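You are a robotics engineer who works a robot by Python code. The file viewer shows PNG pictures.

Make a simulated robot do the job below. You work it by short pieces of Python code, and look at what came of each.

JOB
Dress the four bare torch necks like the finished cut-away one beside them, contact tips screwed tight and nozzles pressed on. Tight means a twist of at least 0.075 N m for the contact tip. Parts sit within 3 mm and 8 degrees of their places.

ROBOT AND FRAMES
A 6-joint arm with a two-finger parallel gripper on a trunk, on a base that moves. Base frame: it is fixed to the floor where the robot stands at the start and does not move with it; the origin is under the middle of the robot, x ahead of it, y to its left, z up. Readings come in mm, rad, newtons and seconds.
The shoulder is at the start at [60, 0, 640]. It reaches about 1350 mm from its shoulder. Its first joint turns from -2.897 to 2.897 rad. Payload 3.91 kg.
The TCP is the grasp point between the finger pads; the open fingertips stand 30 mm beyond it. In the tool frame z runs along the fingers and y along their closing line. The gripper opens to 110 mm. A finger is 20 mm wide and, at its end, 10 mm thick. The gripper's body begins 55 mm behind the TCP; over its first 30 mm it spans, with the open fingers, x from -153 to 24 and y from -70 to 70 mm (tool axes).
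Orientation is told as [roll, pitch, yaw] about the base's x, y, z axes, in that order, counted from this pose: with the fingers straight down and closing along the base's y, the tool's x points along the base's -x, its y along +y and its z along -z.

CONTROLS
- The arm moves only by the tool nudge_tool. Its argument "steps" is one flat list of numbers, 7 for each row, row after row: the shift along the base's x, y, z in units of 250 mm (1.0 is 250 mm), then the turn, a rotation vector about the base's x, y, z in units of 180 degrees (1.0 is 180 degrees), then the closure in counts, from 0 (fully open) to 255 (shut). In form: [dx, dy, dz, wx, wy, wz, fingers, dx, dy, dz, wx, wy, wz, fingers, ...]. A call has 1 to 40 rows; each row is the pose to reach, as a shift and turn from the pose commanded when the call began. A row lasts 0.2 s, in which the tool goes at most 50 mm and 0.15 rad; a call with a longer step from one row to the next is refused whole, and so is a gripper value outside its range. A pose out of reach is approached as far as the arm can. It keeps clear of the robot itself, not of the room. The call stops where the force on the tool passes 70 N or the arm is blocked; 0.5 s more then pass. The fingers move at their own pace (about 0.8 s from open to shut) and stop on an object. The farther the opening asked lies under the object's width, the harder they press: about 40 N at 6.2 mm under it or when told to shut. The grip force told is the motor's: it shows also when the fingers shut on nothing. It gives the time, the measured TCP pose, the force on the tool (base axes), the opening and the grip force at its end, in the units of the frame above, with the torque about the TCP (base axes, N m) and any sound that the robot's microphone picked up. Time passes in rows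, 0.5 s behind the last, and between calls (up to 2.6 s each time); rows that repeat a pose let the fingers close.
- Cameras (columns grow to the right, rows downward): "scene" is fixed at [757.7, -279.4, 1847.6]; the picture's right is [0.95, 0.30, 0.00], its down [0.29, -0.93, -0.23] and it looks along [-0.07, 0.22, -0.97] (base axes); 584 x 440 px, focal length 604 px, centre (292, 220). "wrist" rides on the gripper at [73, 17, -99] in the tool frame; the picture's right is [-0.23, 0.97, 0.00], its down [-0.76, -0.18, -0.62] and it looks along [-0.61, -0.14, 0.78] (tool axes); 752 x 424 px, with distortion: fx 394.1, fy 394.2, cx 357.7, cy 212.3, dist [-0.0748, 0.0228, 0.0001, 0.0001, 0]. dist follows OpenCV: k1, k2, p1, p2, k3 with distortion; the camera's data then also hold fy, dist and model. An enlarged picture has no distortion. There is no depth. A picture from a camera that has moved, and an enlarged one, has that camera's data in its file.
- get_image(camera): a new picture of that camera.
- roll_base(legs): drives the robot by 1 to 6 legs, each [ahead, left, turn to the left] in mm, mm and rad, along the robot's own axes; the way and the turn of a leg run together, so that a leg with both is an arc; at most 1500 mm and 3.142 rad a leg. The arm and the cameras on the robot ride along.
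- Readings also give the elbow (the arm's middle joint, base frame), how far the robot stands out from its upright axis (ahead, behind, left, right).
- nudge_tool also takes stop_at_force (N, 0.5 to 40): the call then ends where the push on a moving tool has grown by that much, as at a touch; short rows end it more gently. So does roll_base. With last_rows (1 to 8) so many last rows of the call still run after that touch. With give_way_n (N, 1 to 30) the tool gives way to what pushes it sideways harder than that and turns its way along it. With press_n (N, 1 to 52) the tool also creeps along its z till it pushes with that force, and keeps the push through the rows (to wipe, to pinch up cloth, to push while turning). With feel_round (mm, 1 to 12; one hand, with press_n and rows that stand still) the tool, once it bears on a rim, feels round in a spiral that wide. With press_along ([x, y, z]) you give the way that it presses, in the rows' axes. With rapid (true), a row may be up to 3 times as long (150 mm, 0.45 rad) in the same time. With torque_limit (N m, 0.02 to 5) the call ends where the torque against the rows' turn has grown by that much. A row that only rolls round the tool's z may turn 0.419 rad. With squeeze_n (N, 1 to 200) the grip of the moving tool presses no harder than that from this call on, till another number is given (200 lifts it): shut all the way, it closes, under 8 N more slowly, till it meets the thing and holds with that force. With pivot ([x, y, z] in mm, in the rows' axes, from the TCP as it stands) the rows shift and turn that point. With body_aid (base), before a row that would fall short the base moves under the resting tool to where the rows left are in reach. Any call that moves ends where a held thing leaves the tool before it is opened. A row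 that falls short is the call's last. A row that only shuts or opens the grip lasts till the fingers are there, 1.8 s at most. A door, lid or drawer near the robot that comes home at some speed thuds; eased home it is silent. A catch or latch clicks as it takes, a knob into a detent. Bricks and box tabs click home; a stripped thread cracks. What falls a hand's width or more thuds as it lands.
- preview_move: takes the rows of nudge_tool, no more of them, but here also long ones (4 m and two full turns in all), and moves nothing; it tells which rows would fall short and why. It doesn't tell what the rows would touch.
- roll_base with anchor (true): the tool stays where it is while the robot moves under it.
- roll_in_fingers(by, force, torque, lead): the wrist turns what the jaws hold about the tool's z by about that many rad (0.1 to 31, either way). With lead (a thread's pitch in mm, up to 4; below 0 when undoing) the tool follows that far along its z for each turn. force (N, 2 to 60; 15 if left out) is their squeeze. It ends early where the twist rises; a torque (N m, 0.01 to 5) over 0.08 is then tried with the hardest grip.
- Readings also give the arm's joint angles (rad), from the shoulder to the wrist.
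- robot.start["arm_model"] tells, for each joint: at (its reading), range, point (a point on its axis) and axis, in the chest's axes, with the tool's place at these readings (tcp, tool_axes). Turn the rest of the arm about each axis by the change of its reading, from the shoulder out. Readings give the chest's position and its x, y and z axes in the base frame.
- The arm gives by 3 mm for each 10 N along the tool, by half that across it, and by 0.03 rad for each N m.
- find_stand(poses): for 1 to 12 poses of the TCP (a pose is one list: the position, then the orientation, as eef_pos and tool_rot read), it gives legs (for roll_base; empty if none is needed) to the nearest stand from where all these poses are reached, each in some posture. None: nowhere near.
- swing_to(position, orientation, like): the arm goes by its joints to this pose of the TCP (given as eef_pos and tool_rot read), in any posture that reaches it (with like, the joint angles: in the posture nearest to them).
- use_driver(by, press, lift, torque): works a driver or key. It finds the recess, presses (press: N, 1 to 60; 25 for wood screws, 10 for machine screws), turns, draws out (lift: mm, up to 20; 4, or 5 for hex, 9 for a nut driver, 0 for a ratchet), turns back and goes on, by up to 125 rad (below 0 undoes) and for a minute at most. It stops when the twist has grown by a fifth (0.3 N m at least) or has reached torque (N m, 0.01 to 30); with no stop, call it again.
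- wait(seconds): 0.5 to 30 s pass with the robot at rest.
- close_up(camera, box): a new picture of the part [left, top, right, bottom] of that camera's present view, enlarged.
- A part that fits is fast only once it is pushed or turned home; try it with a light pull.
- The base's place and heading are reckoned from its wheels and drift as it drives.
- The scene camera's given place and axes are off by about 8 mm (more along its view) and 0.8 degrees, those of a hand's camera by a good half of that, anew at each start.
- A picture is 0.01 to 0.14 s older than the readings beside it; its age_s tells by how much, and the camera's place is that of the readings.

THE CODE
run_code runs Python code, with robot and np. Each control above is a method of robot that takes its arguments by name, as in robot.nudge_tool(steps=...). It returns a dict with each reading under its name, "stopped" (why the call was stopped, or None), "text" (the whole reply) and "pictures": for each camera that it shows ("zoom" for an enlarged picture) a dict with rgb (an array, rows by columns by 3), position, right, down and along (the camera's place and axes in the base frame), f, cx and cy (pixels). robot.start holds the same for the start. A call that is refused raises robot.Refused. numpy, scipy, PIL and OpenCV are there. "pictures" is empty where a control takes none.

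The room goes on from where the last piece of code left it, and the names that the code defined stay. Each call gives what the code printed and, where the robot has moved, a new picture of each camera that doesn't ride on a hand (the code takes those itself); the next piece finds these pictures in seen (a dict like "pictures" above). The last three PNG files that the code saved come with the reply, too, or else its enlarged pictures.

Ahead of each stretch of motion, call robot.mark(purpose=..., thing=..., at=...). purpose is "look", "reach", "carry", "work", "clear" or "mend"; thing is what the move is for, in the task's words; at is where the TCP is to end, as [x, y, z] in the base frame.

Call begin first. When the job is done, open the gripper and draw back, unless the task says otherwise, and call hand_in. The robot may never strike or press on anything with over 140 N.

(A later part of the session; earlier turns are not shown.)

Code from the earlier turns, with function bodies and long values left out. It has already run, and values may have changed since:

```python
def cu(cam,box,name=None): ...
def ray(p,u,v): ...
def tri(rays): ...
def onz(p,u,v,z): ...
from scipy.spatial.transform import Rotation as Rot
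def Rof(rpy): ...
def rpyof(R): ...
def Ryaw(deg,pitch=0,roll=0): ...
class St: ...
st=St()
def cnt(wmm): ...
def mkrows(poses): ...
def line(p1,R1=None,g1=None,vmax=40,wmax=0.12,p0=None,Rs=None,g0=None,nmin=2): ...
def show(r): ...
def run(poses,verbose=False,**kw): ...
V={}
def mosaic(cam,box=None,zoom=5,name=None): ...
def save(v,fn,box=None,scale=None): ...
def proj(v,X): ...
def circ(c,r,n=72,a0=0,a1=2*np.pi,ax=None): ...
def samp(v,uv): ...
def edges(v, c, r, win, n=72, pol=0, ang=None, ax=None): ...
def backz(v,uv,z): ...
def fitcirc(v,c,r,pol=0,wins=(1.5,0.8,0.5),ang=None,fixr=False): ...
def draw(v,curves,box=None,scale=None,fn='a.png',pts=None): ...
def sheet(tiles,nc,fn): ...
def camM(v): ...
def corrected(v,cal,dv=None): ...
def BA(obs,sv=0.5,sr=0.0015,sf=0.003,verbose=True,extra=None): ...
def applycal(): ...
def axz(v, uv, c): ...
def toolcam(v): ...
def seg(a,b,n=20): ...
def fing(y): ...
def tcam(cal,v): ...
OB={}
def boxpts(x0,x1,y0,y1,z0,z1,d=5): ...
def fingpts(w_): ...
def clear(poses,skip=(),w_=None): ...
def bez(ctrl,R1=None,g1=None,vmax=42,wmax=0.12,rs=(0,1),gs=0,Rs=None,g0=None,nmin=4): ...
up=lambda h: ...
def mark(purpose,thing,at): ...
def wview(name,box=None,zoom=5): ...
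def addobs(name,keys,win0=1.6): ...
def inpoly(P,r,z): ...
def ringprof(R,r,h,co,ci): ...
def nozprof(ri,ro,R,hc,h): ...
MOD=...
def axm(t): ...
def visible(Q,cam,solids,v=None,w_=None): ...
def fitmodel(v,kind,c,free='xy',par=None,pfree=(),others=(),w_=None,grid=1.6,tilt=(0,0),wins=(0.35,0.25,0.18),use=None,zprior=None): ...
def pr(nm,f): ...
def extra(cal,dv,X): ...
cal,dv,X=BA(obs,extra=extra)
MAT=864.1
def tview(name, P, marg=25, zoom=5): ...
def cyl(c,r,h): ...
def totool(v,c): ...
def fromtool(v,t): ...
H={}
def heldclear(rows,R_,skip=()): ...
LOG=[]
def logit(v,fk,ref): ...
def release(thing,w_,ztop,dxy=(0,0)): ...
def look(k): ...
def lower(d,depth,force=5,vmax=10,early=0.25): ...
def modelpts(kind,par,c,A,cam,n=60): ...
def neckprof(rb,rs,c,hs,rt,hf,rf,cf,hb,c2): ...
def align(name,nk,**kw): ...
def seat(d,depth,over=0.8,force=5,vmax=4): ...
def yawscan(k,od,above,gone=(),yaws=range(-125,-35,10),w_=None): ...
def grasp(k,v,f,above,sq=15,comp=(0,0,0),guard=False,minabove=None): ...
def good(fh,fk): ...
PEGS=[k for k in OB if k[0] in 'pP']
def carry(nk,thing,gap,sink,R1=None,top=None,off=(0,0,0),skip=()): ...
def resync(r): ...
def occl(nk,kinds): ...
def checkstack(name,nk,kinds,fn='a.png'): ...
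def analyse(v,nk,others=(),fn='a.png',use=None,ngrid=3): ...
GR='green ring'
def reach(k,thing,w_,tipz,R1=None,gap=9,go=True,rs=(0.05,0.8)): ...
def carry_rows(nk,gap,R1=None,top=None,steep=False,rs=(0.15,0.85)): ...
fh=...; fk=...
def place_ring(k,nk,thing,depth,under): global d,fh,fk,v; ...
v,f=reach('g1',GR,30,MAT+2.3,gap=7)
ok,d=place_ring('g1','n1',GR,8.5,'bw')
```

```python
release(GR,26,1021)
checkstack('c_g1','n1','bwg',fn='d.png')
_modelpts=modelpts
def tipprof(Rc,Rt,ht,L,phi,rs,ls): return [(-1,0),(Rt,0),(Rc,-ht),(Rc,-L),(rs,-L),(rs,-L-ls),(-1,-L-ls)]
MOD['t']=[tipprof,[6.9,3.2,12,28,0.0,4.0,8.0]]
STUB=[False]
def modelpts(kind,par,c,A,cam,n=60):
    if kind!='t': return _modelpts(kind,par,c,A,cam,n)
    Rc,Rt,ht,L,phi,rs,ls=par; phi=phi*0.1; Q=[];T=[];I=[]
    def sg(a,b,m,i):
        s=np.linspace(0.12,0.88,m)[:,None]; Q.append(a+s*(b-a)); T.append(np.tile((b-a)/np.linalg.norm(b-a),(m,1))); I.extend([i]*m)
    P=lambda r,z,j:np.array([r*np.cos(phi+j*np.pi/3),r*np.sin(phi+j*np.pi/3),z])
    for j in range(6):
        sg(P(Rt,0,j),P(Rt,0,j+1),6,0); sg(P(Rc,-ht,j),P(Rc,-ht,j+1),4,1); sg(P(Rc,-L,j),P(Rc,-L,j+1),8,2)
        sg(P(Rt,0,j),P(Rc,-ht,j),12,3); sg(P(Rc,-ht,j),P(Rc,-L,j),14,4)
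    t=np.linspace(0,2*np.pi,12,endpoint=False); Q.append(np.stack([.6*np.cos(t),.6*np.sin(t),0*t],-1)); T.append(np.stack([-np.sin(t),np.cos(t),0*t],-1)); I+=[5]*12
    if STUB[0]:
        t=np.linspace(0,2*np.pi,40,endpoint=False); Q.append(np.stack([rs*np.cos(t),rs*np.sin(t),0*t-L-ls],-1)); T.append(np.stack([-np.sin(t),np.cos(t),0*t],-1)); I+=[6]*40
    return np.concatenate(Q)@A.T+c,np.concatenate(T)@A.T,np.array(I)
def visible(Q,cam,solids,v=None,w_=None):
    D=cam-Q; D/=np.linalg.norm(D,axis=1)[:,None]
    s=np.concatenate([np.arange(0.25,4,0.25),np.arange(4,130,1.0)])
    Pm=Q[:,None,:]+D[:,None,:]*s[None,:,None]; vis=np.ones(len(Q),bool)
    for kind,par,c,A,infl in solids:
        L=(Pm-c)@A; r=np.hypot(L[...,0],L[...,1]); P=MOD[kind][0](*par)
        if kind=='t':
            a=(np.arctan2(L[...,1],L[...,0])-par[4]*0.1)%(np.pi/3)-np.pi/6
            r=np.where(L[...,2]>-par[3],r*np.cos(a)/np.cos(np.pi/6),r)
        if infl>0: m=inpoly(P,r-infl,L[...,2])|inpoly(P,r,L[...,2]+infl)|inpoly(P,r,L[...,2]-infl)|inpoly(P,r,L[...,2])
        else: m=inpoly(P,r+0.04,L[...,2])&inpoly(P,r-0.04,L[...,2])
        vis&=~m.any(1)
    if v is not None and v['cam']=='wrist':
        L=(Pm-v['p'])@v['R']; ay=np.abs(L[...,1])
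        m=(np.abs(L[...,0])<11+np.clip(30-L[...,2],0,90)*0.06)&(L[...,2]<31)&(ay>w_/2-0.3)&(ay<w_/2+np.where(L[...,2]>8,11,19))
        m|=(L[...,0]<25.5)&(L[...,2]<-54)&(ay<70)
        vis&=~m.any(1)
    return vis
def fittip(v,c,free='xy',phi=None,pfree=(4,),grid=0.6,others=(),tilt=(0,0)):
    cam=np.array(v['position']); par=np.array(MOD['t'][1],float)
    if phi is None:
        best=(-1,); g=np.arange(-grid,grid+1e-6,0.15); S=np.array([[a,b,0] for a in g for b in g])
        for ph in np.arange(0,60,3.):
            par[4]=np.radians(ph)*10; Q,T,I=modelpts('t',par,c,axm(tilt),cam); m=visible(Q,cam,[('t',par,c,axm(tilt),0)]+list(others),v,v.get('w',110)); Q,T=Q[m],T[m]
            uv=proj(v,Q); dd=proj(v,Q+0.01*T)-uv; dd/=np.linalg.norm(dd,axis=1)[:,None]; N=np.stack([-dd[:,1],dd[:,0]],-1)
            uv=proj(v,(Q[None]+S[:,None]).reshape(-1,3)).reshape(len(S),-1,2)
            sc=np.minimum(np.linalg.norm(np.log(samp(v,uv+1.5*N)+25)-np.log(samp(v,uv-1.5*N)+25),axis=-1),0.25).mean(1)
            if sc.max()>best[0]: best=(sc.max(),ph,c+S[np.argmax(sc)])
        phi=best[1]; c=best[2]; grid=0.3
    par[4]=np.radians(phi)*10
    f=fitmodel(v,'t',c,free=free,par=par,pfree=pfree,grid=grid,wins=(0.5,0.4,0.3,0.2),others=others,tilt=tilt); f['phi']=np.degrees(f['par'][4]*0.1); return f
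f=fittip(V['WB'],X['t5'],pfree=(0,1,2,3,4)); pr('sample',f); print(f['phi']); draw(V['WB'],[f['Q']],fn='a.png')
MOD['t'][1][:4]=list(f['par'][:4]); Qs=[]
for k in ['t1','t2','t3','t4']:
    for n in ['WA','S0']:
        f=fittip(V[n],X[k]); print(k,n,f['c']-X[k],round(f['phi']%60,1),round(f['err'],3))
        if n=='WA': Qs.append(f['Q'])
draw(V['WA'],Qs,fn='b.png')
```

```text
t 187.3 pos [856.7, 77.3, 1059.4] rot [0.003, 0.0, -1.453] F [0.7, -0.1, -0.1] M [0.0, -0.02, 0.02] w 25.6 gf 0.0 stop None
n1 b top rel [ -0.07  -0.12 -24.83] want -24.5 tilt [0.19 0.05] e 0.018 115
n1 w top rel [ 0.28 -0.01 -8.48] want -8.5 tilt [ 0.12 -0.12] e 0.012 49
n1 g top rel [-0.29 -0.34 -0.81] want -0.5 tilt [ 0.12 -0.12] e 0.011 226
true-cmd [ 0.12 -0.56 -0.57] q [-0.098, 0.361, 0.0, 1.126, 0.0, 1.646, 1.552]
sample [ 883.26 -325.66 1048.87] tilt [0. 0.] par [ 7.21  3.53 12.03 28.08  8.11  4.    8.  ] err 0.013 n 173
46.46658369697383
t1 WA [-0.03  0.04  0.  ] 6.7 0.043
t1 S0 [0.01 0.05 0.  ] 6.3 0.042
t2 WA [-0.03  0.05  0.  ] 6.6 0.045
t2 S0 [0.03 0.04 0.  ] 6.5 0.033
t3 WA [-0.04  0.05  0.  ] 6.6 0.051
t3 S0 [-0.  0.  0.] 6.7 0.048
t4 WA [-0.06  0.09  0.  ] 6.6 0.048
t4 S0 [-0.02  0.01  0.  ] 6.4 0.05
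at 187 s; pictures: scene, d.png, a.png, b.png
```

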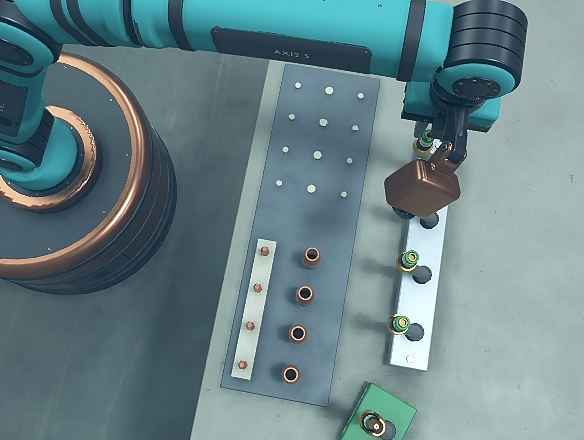

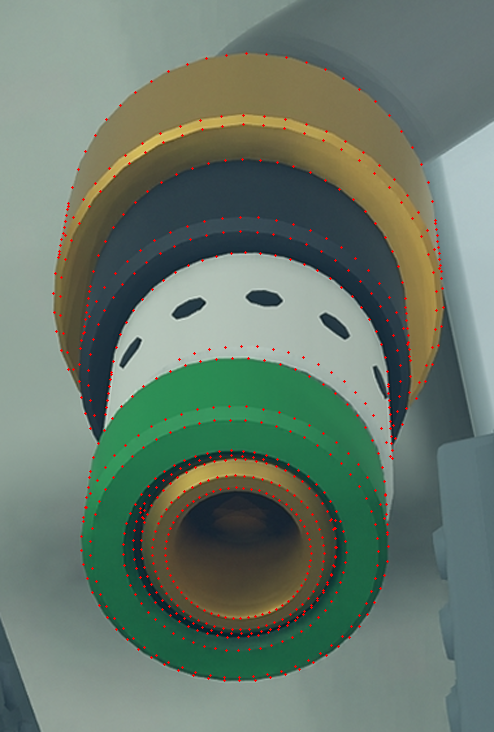

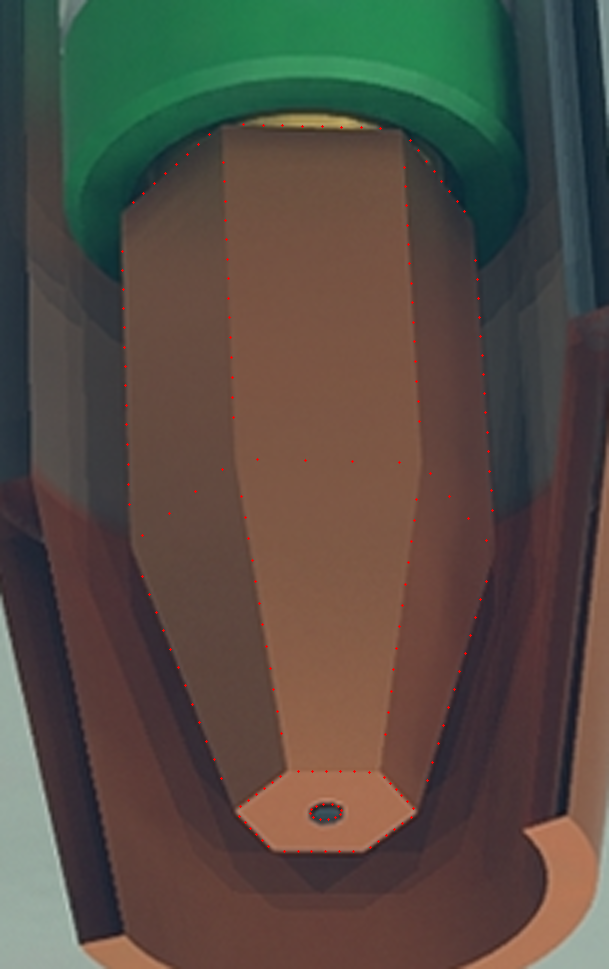

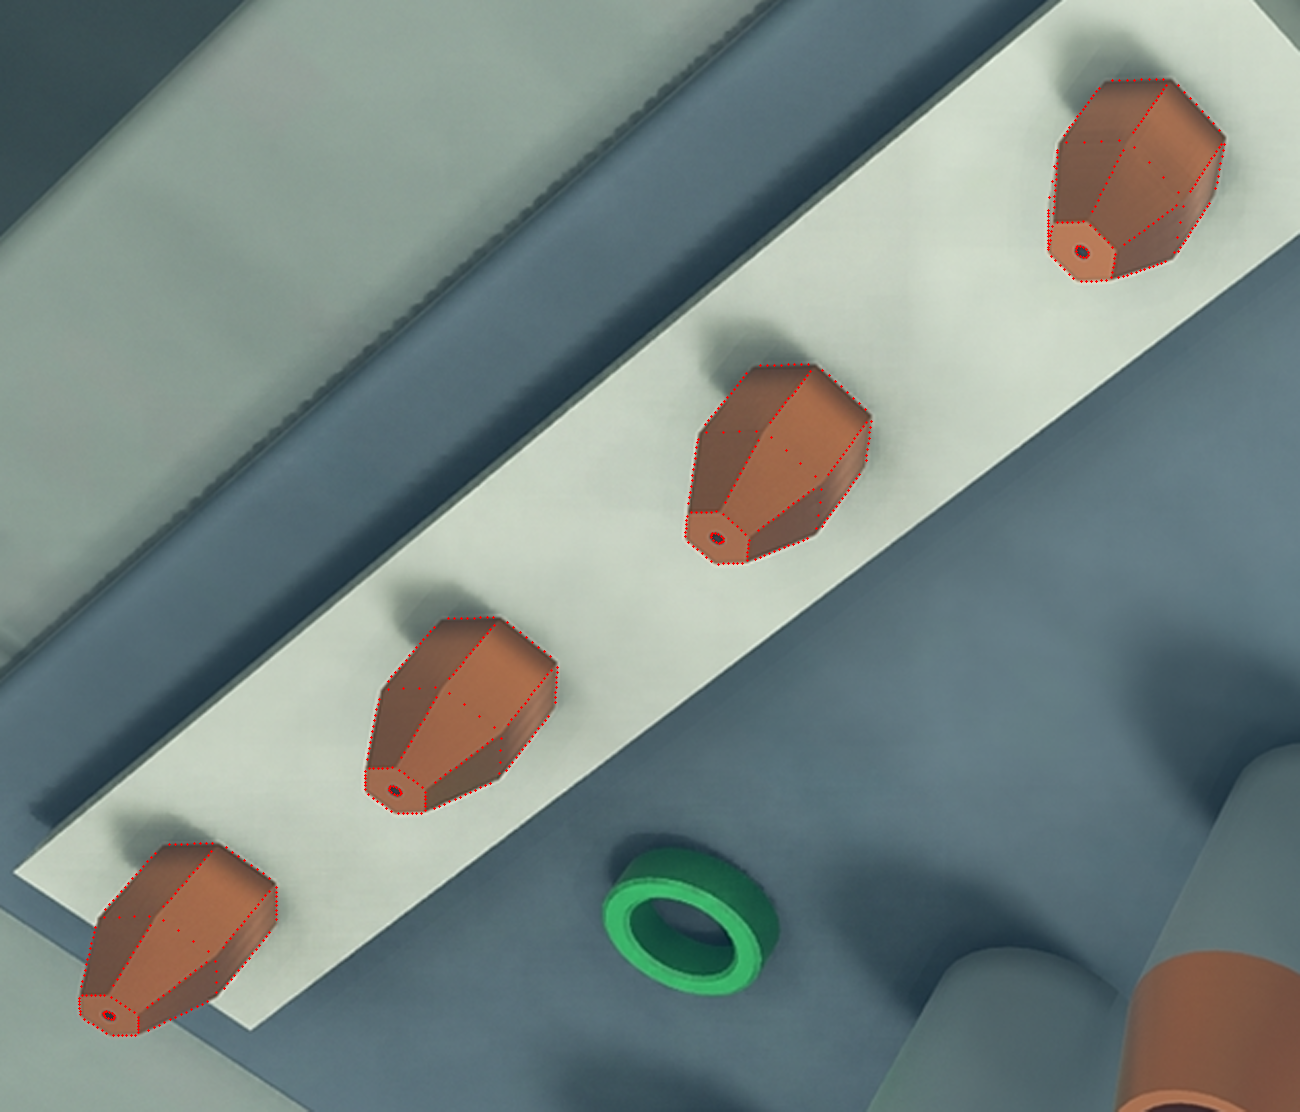

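```python
TP='contact tip'; RT=Ryaw(-53.4)
for k in ['t1','t2','t3','t4']: print(k,clear([(np.array([*X[k][:2],X[k][2]-28+4.5+30]),RT,cnt(26))],skip=[k]))
_look=look
def look(k):
    if k[0]!='t': return _look(k)
    v=tview('h_'+k,cyl(X[k],9,28),marg=12,zoom=6)
    f=fitmodel(v,'t',X[k],free='xy',par=MOD['t'][1][:4]+[np.radians(6.6)*10,4,8],grid=3,wins=(0.5,))
    f=fittip(v,f['c'],free='xyz',phi=6.6,grid=0.8); f=fittip(v,f['c'],free='xyz',phi=f['phi'],grid=0.3)
    print(k,'fit-X',f['c']-X[k],'phi %.1f e %.3f %d'%(f['phi'],f['err'],f['n']),'in tool',totool(v,f['c'])); logit(v,f,X[k]); draw(v,[f['Q']],fn='b.png',scale=1.5)
    return v,f
v,f=reach('t1',TP,26,X['t1'][2]-28+4.5,R1=RT,gap=5)
```

```text
t1 {'body': (31.4, 'z1', 0), 'fing': (4.3, 'H0', 0)}
t2 {'body': (31.4, 'z3', 0), 'fing': (4.3, 'H21', 0)}
t3 {'body': (31.4, 'z3', 0), 'fing': (4.2, 'H23', 0)}
t4 {'body': (31.4, 'z4', 0), 'fing': (4.3, 'H44', 0)}
reach t1 13 {'body': (59.9, 'z1', 12), 'fing': (7.8, 't1', 12)}
t 190.8 pos [669.4, -130.2, 934.9] rot [0.001, -0.001, -0.933] F [-0.2, -1.0, -0.2] M [0.01, -0.03, 0.0] w 25.6 gf 0.1 stop None
t1 fit-X [-0.15 -0.31 -0.7 ] phi 6.7 e 0.013 184 in tool [ 2.07  1.12 33.04]
true-cmd [ 0.28 -2.36 -1.96] q [0.211, 0.051, 0.0, 1.763, 0.0, 1.321, 0.723]
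at 191 s; pictures: scene, b.png
```

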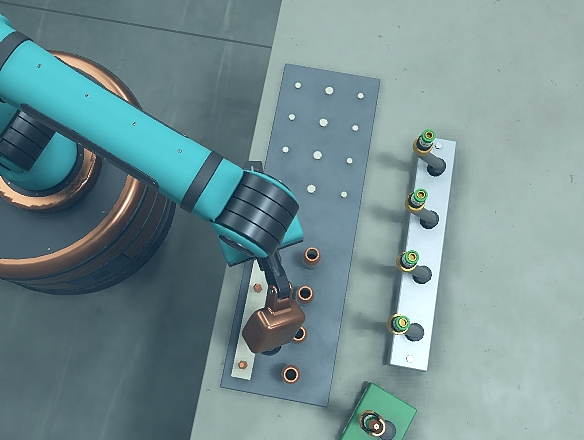

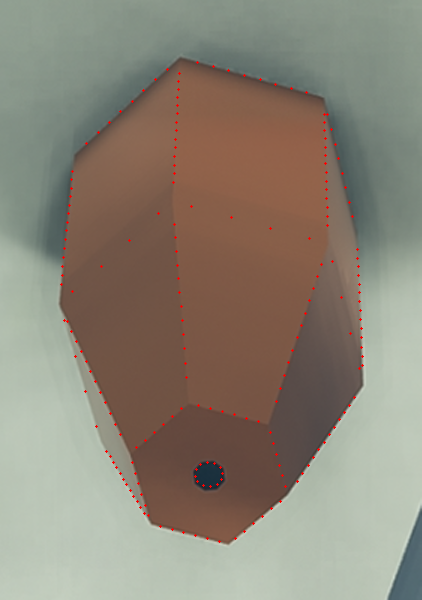

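```python
def heldtip(nm,t0,phi,zoom=6,stub=False,grid=2.5):
    p=np.array(st.last['eef_pos']); R=Rof(st.last['tool_rot'])
    v=tview(nm,cyl(p+R@t0,10,38),marg=10,zoom=zoom)
    f=fitmodel(v,'t',fromtool(v,t0),free='xy',par=MOD['t'][1][:4]+[np.radians(phi)*10]+MOD['t'][1][5:],grid=grid,wins=(0.5,))
    f=fittip(v,f['c'],free='xyz',phi=phi,grid=0.8); f=fittip(v,f['c'],free='xyzt',phi=f['phi'],grid=0.3)
    print('tip in tool',totool(v,f['c']),'tilt',np.degrees(f['tilt']),'phi %.1f e %.3f %d'%(f['phi'],f['err'],f['n'])); draw(v,[f['Q']],fn='c.png',scale=1.3)
    return v,f
def grasptip(k,v,f,above=4.5,sq=20):
    e=LOG[-1][1]; d=f['c']+up(-28+above+30)-v['p']+0.75*e
    rows=bez([st.p,st.p+d*[1,1,0.4],st.p+d],vmax=10,nmin=3); rows.append((st.p+d,st.R,255))
    r=run(rows,squeeze_n=sq)
    v,f=heldtip('g_'+k,np.array([0,0,2+above]),6.6)
    H.update(kind='t',t=totool(v,f['c']),h=38); OB.pop(k,None); return v,f
v,f=grasptip('t1',v,f)
```

```text
t 193.4 pos [668.6, -127.9, 907.2] rot [-0.001, 0.003, -0.935] F [-0.9, 0.1, -0.2] M [0.0, 0.0, 0.04] w 13.3 gf 19.2 stop None
tip in tool [-0.64 -0.19  5.93] tilt [0.35 0.28] phi 6.6 e 0.011 93
at 193 s; pictures: scene, c.png
```

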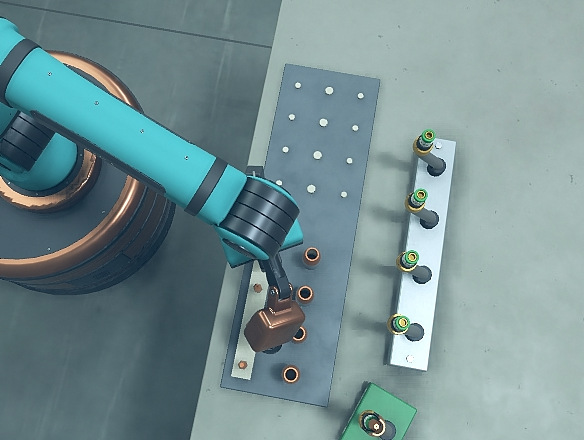

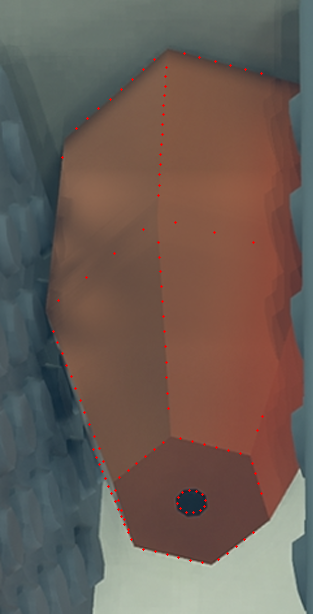

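```python
H['h']=40
HOLD=[k for k in OB if k[0]=='H']
rows,tg=carry_rows('n1',3,RT); print(len(rows),clear(rows,w_=13),heldclear(rows,7.2,skip=PEGS+HOLD)); print(np.array([r[0] for r in rows[:5]]))
mark('carry',TP,tg-up(10)); r=run(rows)
v,f=heldtip('a_t1',H['t'],6.6,grid=0.8)
v=tview('a_t1',np.concatenate([cyl(f['c'],10,40),cyl(X['n1'],15,50)]),marg=8,zoom=6); save(v,'a.png')
```

```text
15 {'body': (37.2, 'z2', 0), 'fing': (10.1, 'H8', 0)} (3.0, 'n1', 14)
[[ 668.98 -127.93  914.38]
 [ 669.31 -127.57  929.12]
 [ 670.7  -126.03  951.82]
 [ 674.48 -121.83  980.63]
 [ 682.64 -112.76 1012.84]]
t 197.3 pos [854.7, 82.1, 1070.2] rot [-0.001, 0.001, -0.935] F [0.1, 0.4, 0.6] M [0.0, 0.04, 0.0] w 13.3 gf 18.7 stop None
tip in tool [-0.58 -0.19  5.83] tilt [0.2  0.11] phi 6.6 e 0.011 105
at 197 s; pictures: scene, c.png, a.png
```

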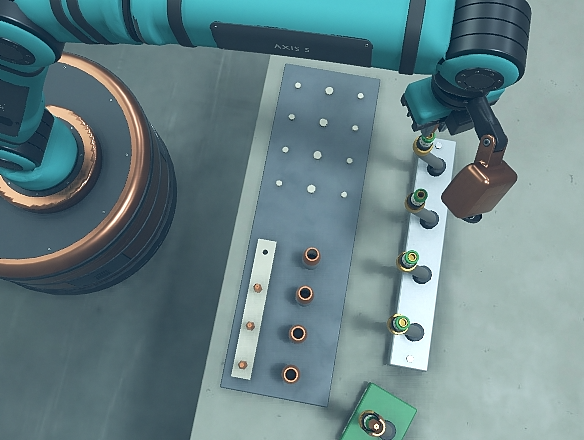

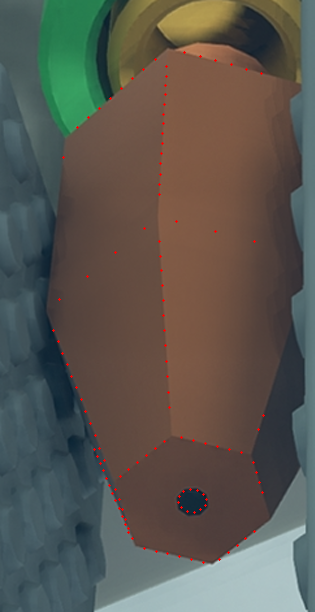

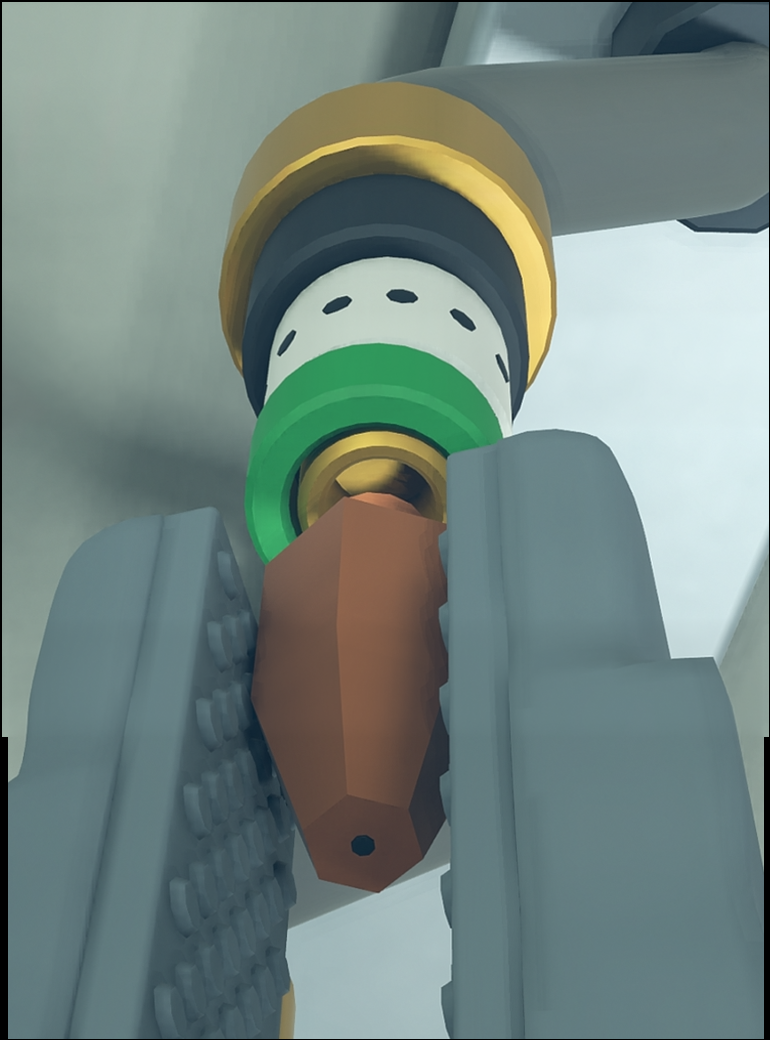

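```python
def tipalign(name,nk,phi=6.6,v=None,fn='a.png',L=None):
    if v is None:
        p=np.array(st.last['eef_pos']); R=Rof(st.last['tool_rot'])
        v=tview(name,np.concatenate([cyl(p+R@H['t'],10,38),cyl(X[nk],15,50)]),marg=8,zoom=6)
    fh=fittip(v,fromtool(v,H['t']),free='xyz',phi=phi,grid=0.8); fh=fittip(v,fh['c'],free='xyzt',phi=fh['phi'],grid=0.3)
    occ=[('t',fh['par'],fh['c'],axm(fh['tilt']),0.5)]; others=occl(nk,'bwg')
    fk=fitmodel(v,'n',X[nk],free='xyz',grid=3,others=occ+others,wins=(0.5,0.4,0.3,0.2))
    oth=[(a,b,c+fk['c']-X[nk],A,e*0.5) for a,b,c,A,e in others]
    fk=fitmodel(v,'n',fk['c'],free='xyz',grid=0.4,others=occ+oth,wins=(0.4,0.3,0.2,0.15))
    bot=fh['c']-axm(fh['tilt'])@up(28+MOD['t'][1][6]); d=fk['c']-bot
    print('tip tool',totool(v,fh['c']),'tilt',np.degrees(fh['tilt']),'phi %.1f e %.3f %d'%(fh['phi'],fh['err'],fh['n']),'| neck-X',fk['c']-X[nk],'e %.3f %d'%(fk['err'],fk['n']),'| move',d,'top above neck %.2f'%(fh['c'][2]-fk['c'][2]))
    logit(v,fk,X[nk]); draw(v,[fh['Q'],fk['Q']],fn=fn,scale=1.3); return d,fh,fk,v
MOD['t'][1][5]=3.0
d,fh,fk,v=tipalign('a_t1','n1',v=V['a_t1'])
A=axm(fh['tilt'])
q=proj(v,fh['c']-up(36))[0].astype(int)
draw(v,[circ(fh['c']-A@up(28+l),3.0,24) for l in (8,9)],box=[q[0]-120,q[1]-130,q[0]+120,q[1]+60],scale=5,fn='b.png')
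z=cu('scene',[250,238,280,268],'c.png'); z['raw']=dict(position=np.array(z['position'],float),M=camM(z),f=z['f']); z['cam']='scene'; z.update(corrected(z,cal))
print(fitcirc(z,[*X['t1'][:2],874.2],3.4,pol=1)[:3])
```

```text
tip tool [-0.52 -0.17  5.76] tilt [0.17 0.12] phi 6.6 e 0.013 103 | neck-X [ 0.77 -1.17 -0.27] e 0.021 179 | move [ 1.3  -2.34 -8.17] top above neck 44.17
true-cmd [-1.15  2.1   1.  ] q [-0.103, 0.363, 0.0, 1.103, 0.0, 1.67, 1.037]
(array([ 669.17, -128.58,  874.2 ]), np.float64(4.388685594242006), 0.017037360722468343)
at 197 s; pictures: a.png, b.png, c.png
```

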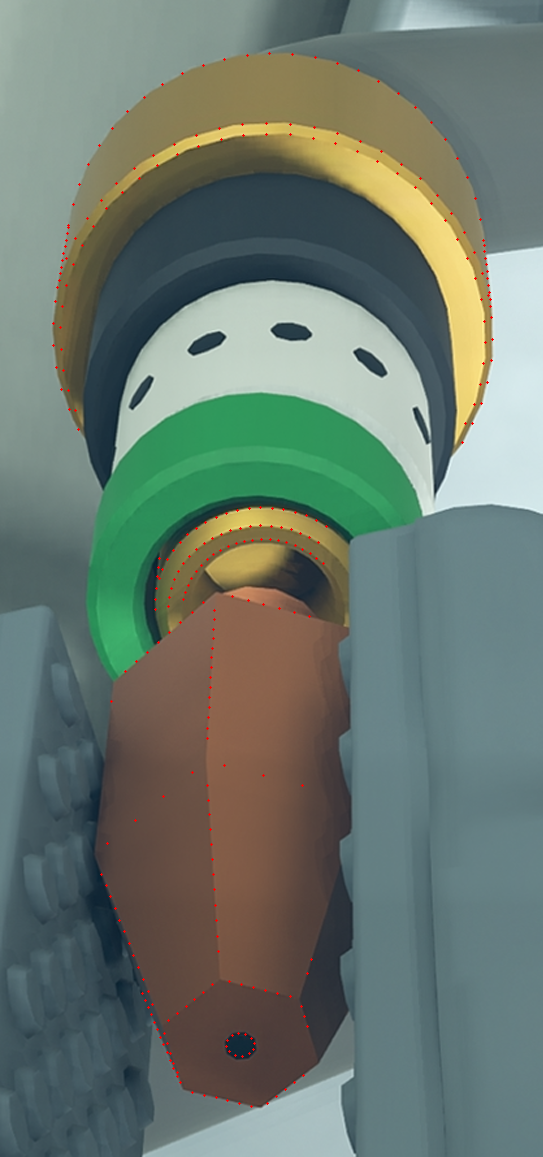

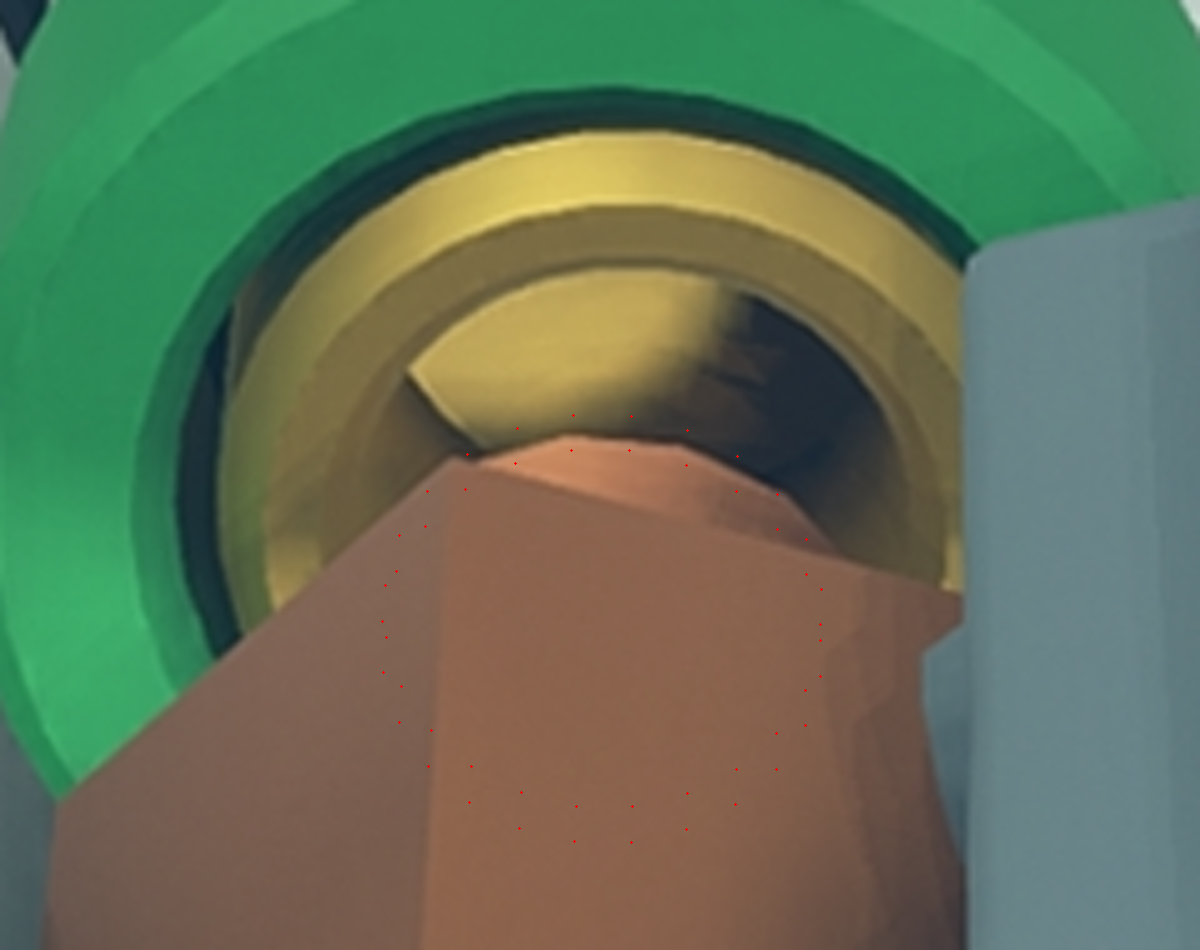

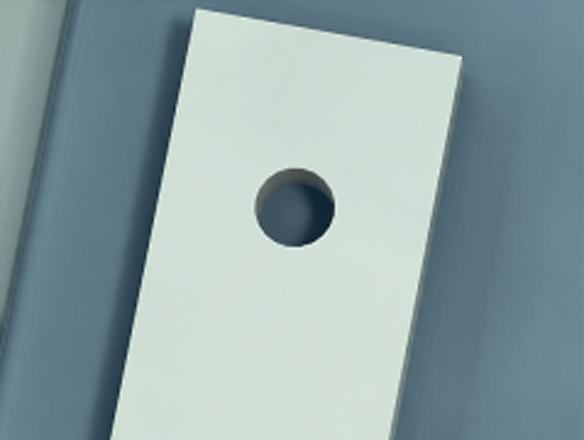

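```python
best=[]
for l in (5.5,6,6.5,7):
    best.append(circ(fh['c']-A@up(28+l),4.0,48))
draw(v,best,box=[q[0]-120,q[1]-130,q[0]+120,q[1]+60],scale=5,fn='b.png')
MOD['t'][1][5]=4.0; MOD['t'][1][6]=6.2; H['h']=34.2
d=fk['c']-(fh['c']-A@up(34.2)); e=LOG[-1][1]; print(d,e)
r=run(line(st.p+d+[0.7,0.7,0.7]*e+up(2.0),vmax=4))
d,fh,fk,v=tipalign('a1_t1','n1')
```

```text
[ 1.29 -2.33 -9.97] [-1.15  2.1   1.  ]
t 198.2 pos [855.9, 80.8, 1062.7] rot [-0.001, 0.003, -0.935] F [0.1, 0.7, -0.2] M [-0.02, -0.03, -0.01] w 13.3 gf 18.9 stop None
tip tool [-0.58 -0.21  5.86] tilt [0.1  0.14] phi 6.7 e 0.012 108 | neck-X [ 0.36  0.71 -0.11] e 0.020 175 | move [ 0.24  0.09 -2.07] top above neck 36.27
true-cmd [-0.58  0.67  0.46] q [-0.099, 0.363, 0.0, 1.119, 0.0, 1.656, 1.033]
at 198 s; pictures: scene, b.png, a.png
```

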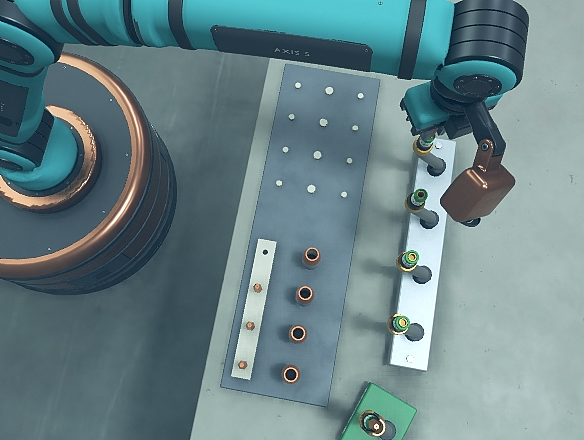

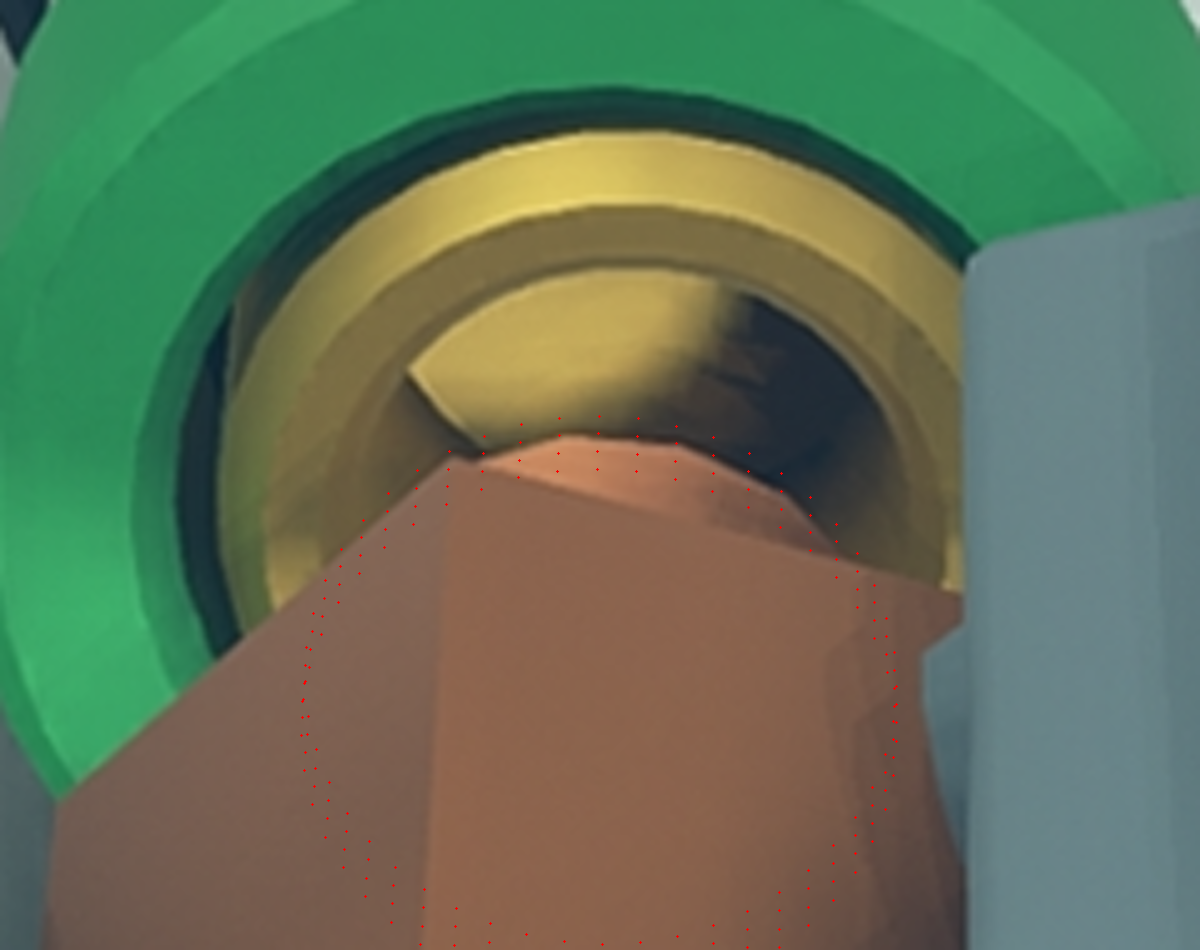

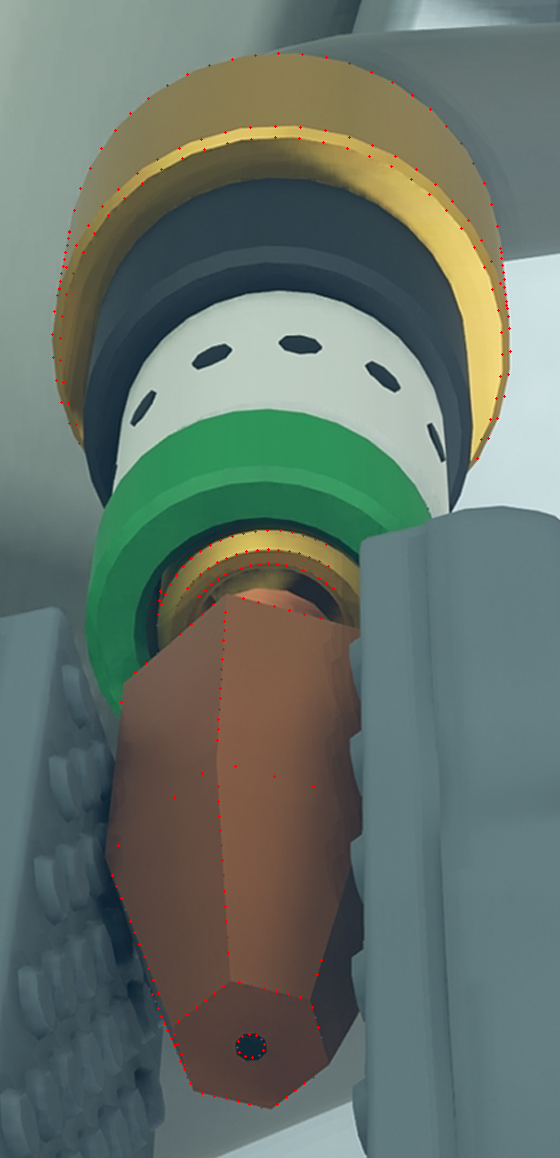

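```python
e=LOG[-1][1]
r=seat(d+0.2*e,6.2,over=0.3,force=3,vmax=2)
d,fh,fk,v=tipalign('a2_t1','n1'); resync(r)
```

```text
t 199.8 pos [855.9, 78.5, 1059.1] rot [-0.001, 0.001, -0.935] F [0.2, -1.2, 1.6] M [-0.04, -0.03, -0.02] w 13.3 gf 18.4 stop stopped in row 6: the force on the tool changed by as much as was asked; the commanded pose now lies on the row's line, as far along as the tool got
tip tool [-0.65 -0.21  6.02] tilt [0.05 0.14] phi 6.5 e 0.011 104 | neck-X [-0.46 -0.31 -0.65] e 0.021 156 | move [-0.14  0.31  1.63] top above neck 32.57
true-cmd [-0.35  0.31  5.4 ] q [-0.099, 0.363, 0.0, 1.126, 0.0, 1.649, 1.033]
at 200 s; pictures: scene, a.png
```

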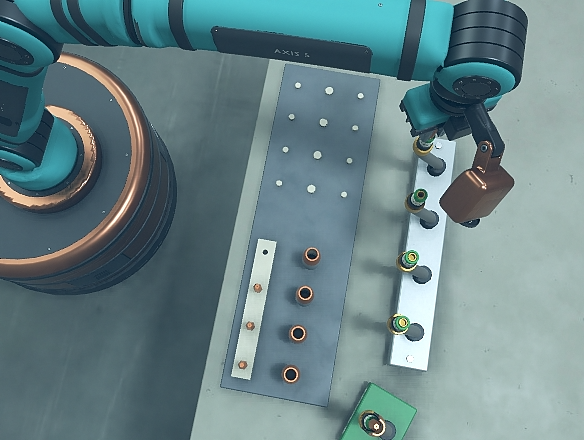

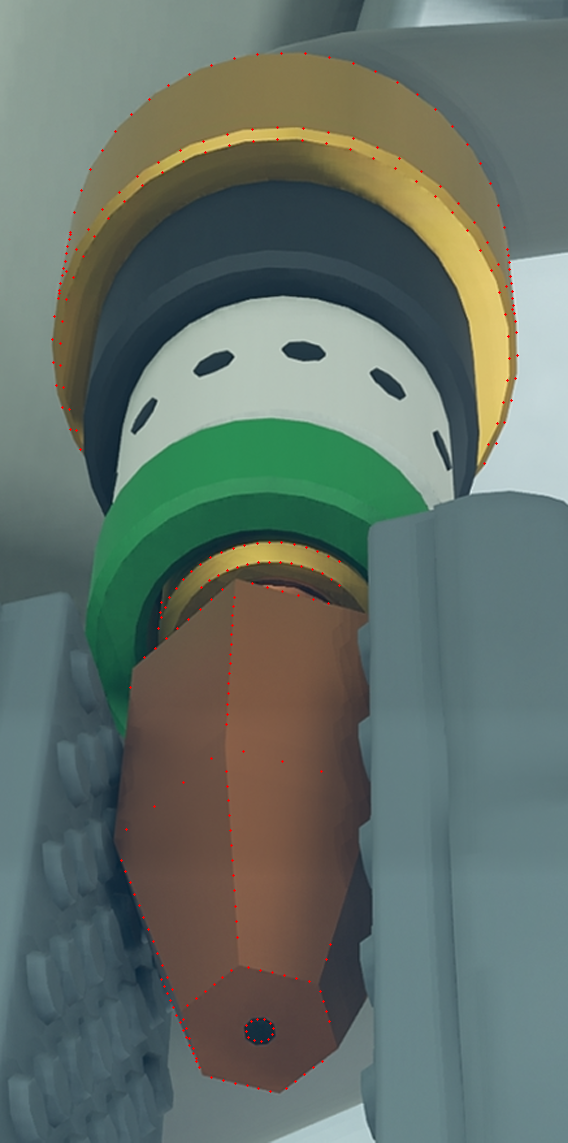

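```python
H['t']=totool(v,fh['c'])
def turnrows(ang,dz=0,g=None,about=None,step=0.4,p0=None,R_=None):
    p0=st.p if p0 is None else p0; R_=st.R if R_ is None else R_; g=st.g if g is None else g
    n=int(max(2,np.ceil(abs(ang)/step)+1)); wv=np.ones(n); wv[0]=wv[-1]=0.5; s=np.cumsum(wv)/wv.sum()
    rel=np.zeros(3) if about is None else R_@np.array([about[0],about[1],0]); out=[]
    for a in s:
        Q=Rot.from_rotvec(R_[:,2]*ang*a).as_matrix(); out.append((p0+rel-Q@rel+up(dz*a),Q@R_,g))
    return out
mark('work',TP,st.p-up(4.6))
r=run(turnrows(np.radians(100),about=H['t'],step=0.3),press_n=4,torque_limit=0.07,verbose=True)
d,fh,fk,v=tipalign('s1_t1','n1',phi=6.6-100)
```

```text
clock: 201.8
eef_pos: [857.6, 79.0, 1059.2]
tool_rot: [0.0, 0.0, -2.677]
wrist_force: [-0.2, -1.0, 4.4]
moment: [0.04, 0.0, 0.04]
grip_width: 13.3
grip_force: 18.9
joint angles: [-0.099, 0.365, 0.0, 1.124, -0.002, 1.649, 2.777]
elbow: [315.7, 26.2, 1178.7]
joints allow a turn about the tool's z of: [0.175, -5.76]
robot x, y, heading: [-3.8, 0.7, -0.001]
stands out: [955.0, 305.0, 305.0, 305.0]
chest position: [63.0, -0.3, 639.0]
chest axes: [[1.0, 0.0, -0.0044], [0.0, 1.0, -0.0003], [0.0044, 0.0003, 1.0]]
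tip tool [-0.46 -0.19  5.72] tilt [ 0.02 -0.17] phi -93.2 e 0.013 93 | neck-X [1.67 0.09 0.33] e 0.019 149 | move [0.14 0.11 1.73] top above neck 32.47
true-cmd [-1.03  0.46  0.38] q [-0.099, 0.365, 0.0, 1.124, -0.002, 1.649, 2.777]
at 202 s; pictures: scene, a.png
```

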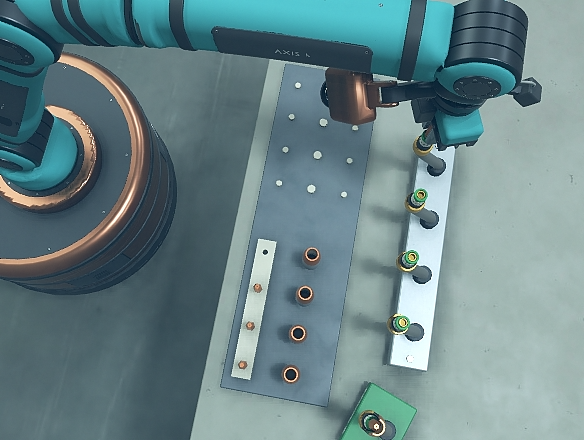

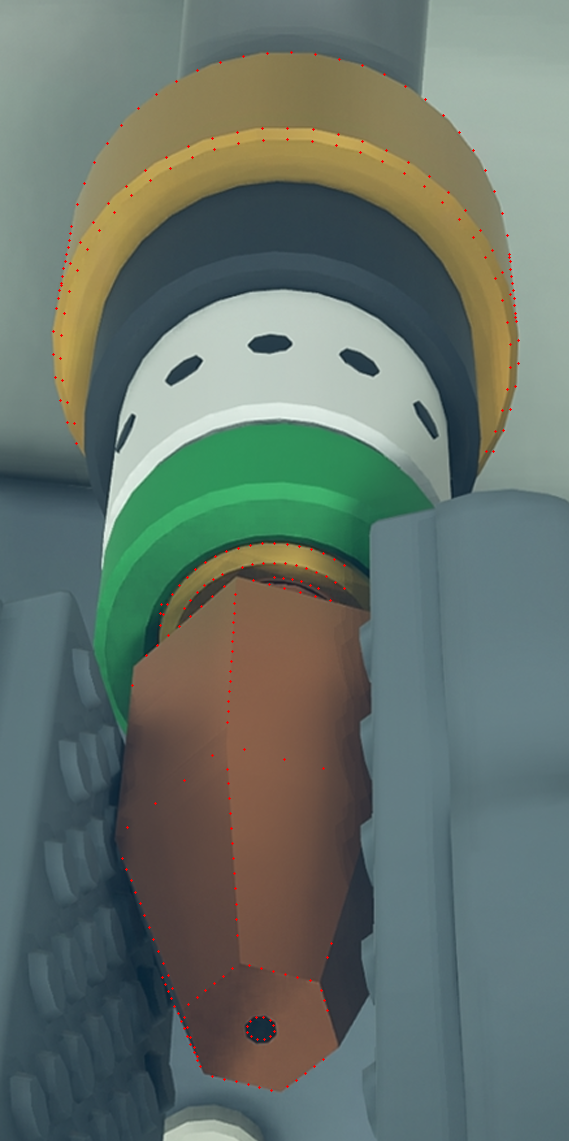

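```python
def rolled(r):
    st.last=r; st.p=np.array(r['eef_pos']); rr=np.array(r['tool_rot']); st.R=Rof([0,0,rr[2]]); st.g=cnt(r['grip_width'])
r=robot.roll_in_fingers(by=6.28,force=15,lead=1.25); print(r['text']); print({k:x for k,x in r.items() if k not in('text','pictures')}.keys()); pcmd=st.p.copy(); rolled(r)
def tipcheck(name,nk,h0,fn='a.png'):
    c0=X[nk]+up(h0)
    v=tview(name,np.concatenate([cyl(c0,10,30),cyl(X[nk],15,50)]),marg=8,zoom=6)
    others=occl(nk,'bwg')+[('t',MOD['t'][1],c0,np.eye(3),1.2)]
    fk=fitmodel(v,'n',X[nk],free='xyz',grid=3,others=others,wins=(0.5,0.4,0.3,0.2))
    best=None
    for dz in (-1.5,0,1.5):
        f=fittip(v,fk['c']+up(h0+dz),free='xyz',grid=0.75); f=fittip(v,f['c'],free='xyz',phi=f['phi'],grid=0.3)
        if best is None or f['err']<best['err']: best=f
    fh=fittip(v,best['c'],free='xyzt',phi=best['phi'],grid=0.3)
    oth=[(a,b,c+fk['c']-X[nk],A,e*0.5) for a,b,c,A,e in occl(nk,'bwg')]+[('t',fh['par'],fh['c'],axm(fh['tilt']),0.5)]
    fk=fitmodel(v,'n',fk['c'],free='xyz',grid=0.4,others=oth,wins=(0.4,0.3,0.2,0.15))
    # height with the tip taken as coaxial with the neck
    o=np.array(v['position']); dr=fh['c']-o; t=((fk['c']-o)[:2]@dr[:2])/(dr[:2]@dr[:2]); hz=(o+t*dr)[2]-fk['c'][2]
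    print('tip rel',fh['c']-fk['c'],'coaxial h %.2f'%hz,'tilt',np.degrees(fh['tilt']),'phi %.1f e %.3f/%.3f'%(fh['phi']%60,fh['err'],fk['err']),'in tool',totool(v,fh['c']))
    logit(v,fk,X[nk]); draw(v,[fh['Q'],fk['Q']],fn=fn,scale=1.2); return hz,fh,fk,v
hz,fh,fk,v=tipcheck('s2_t1','n1',31.2)
```

```text
clock: 234.7
eef_pos: [857.6, 80.3, 1056.5]
tool_rot: [-0.001, 0.001, 0.462]
wrist_force: [0.4, 0.3, -0.1]
mean force: [0.65, 0.02, 0.16]
moment: [0.01, 0.03, 0.01]
grip_width: 22.3
grip_force: 0.1
joint angles: [-0.099, 0.361, 0.0, 1.131, -0.002, 1.646, -0.361]
elbow: [311.8, 24.3, 1181.5]
robot x, y, heading: [-3.8, 0.7, -0.001]
stands out: [1023.0, 305.0, 305.0, 305.0]
chest position: [63.1, -0.3, 639.0]
chest axes: [[1.0, 0.0, -0.0047], [0.0, 1.0, -0.0004], [0.0047, 0.0004, 1.0]]
fingers rolled: 6.283
strokes: 4
dict_keys(['stopped', 'clock', 'eef_pos', 'tool_rot', 'wrist_force', 'mean force', 'moment', 'grip_width', 'grip_force', 'joint angles', 'elbow', 'robot x, y, heading', 'stands out', 'chest position', 'chest axes', 'fingers rolled', 'strokes'])
tip rel [ 0.24 -0.09 31.3 ] coaxial h 31.61 tilt [0.11 0.05] phi 27.4 e 0.013/0.022 in tool [-0.56 -0.41  5.3 ]
true-cmd [-1.4  -0.68  1.13] q [-0.099, 0.361, 0.0, 1.131, -0.002, 1.646, -0.361]
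at 235 s; pictures: scene, a.png
```

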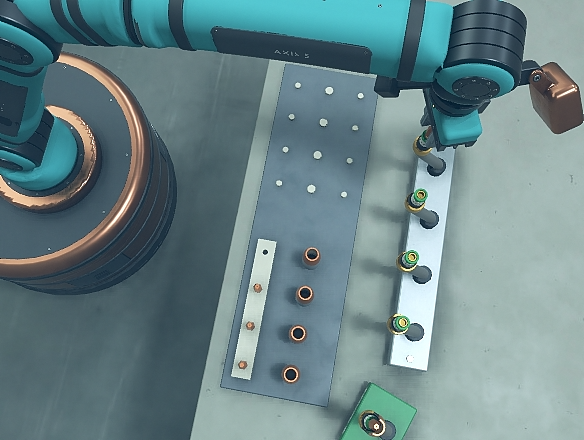

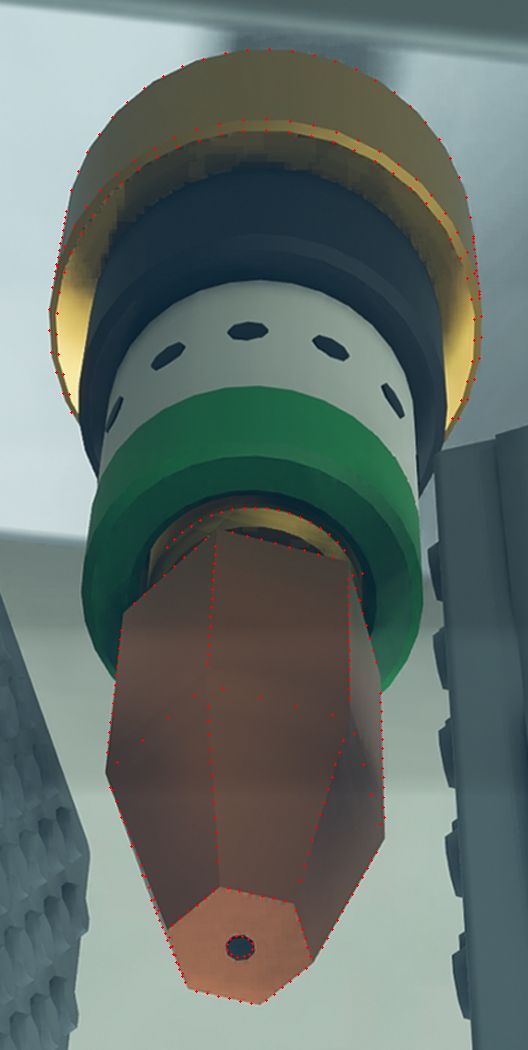

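```python
print(pcmd, st.p)
st.p=np.array([pcmd[0],pcmd[1],1057.6])
def zrows(ang,dp,g,step=0.4,a0=0,p0=None):
    # rows as (shift, clockwise angle, closure), unwrapped
    n=int(max(2,np.ceil(abs(ang)/step)+1)); wv=np.ones(n); wv[0]=wv[-1]=0.5; s=np.cumsum(wv)/wv.sum(); p0=np.zeros(3) if p0 is None else p0
    return [(p0+np.array(dp)*a,a0+ang*a,g) for a in s]
def zflat(rows):
    z=st.R[:,2]; return [float(x) for dp,a,g in rows for x in (*(np.array(dp)/250),*(z*a/np.pi),g)]
def zrun(rows,verbose=False,**kw):
    q0=st.last['joint angles'][6]; r=robot.nudge_tool(steps=zflat(rows),**kw); dp,a,g=rows[-1]
    if r['stopped']:
        a2=r['joint angles'][6]-q0; dp=np.array(dp)*np.clip(a2/a,0,1) if a else dp; a=a2
    st.p=st.p+dp; st.R=Rot.from_rotvec(st.R[:,2]*a).as_matrix()@st.R; st.g=g; st.last=r; r['turned']=a
    print(r['text']) if verbose else show(r); return r
back=zrows(-np.radians(120),np.array([857.0,78.9,1057.6])-st.p,st.g)
fw=zrows(np.radians(300),[0,0,-0.9],255,a0=back[-1][1],p0=back[-1][0])
print(robot.preview_move(steps=zflat(back+fw))['text'])
```

```text
[ 857.91   79.04 1058.83] [ 857.6   80.3 1056.5]
every row is in reach
at 235 s; pictures: scene
```

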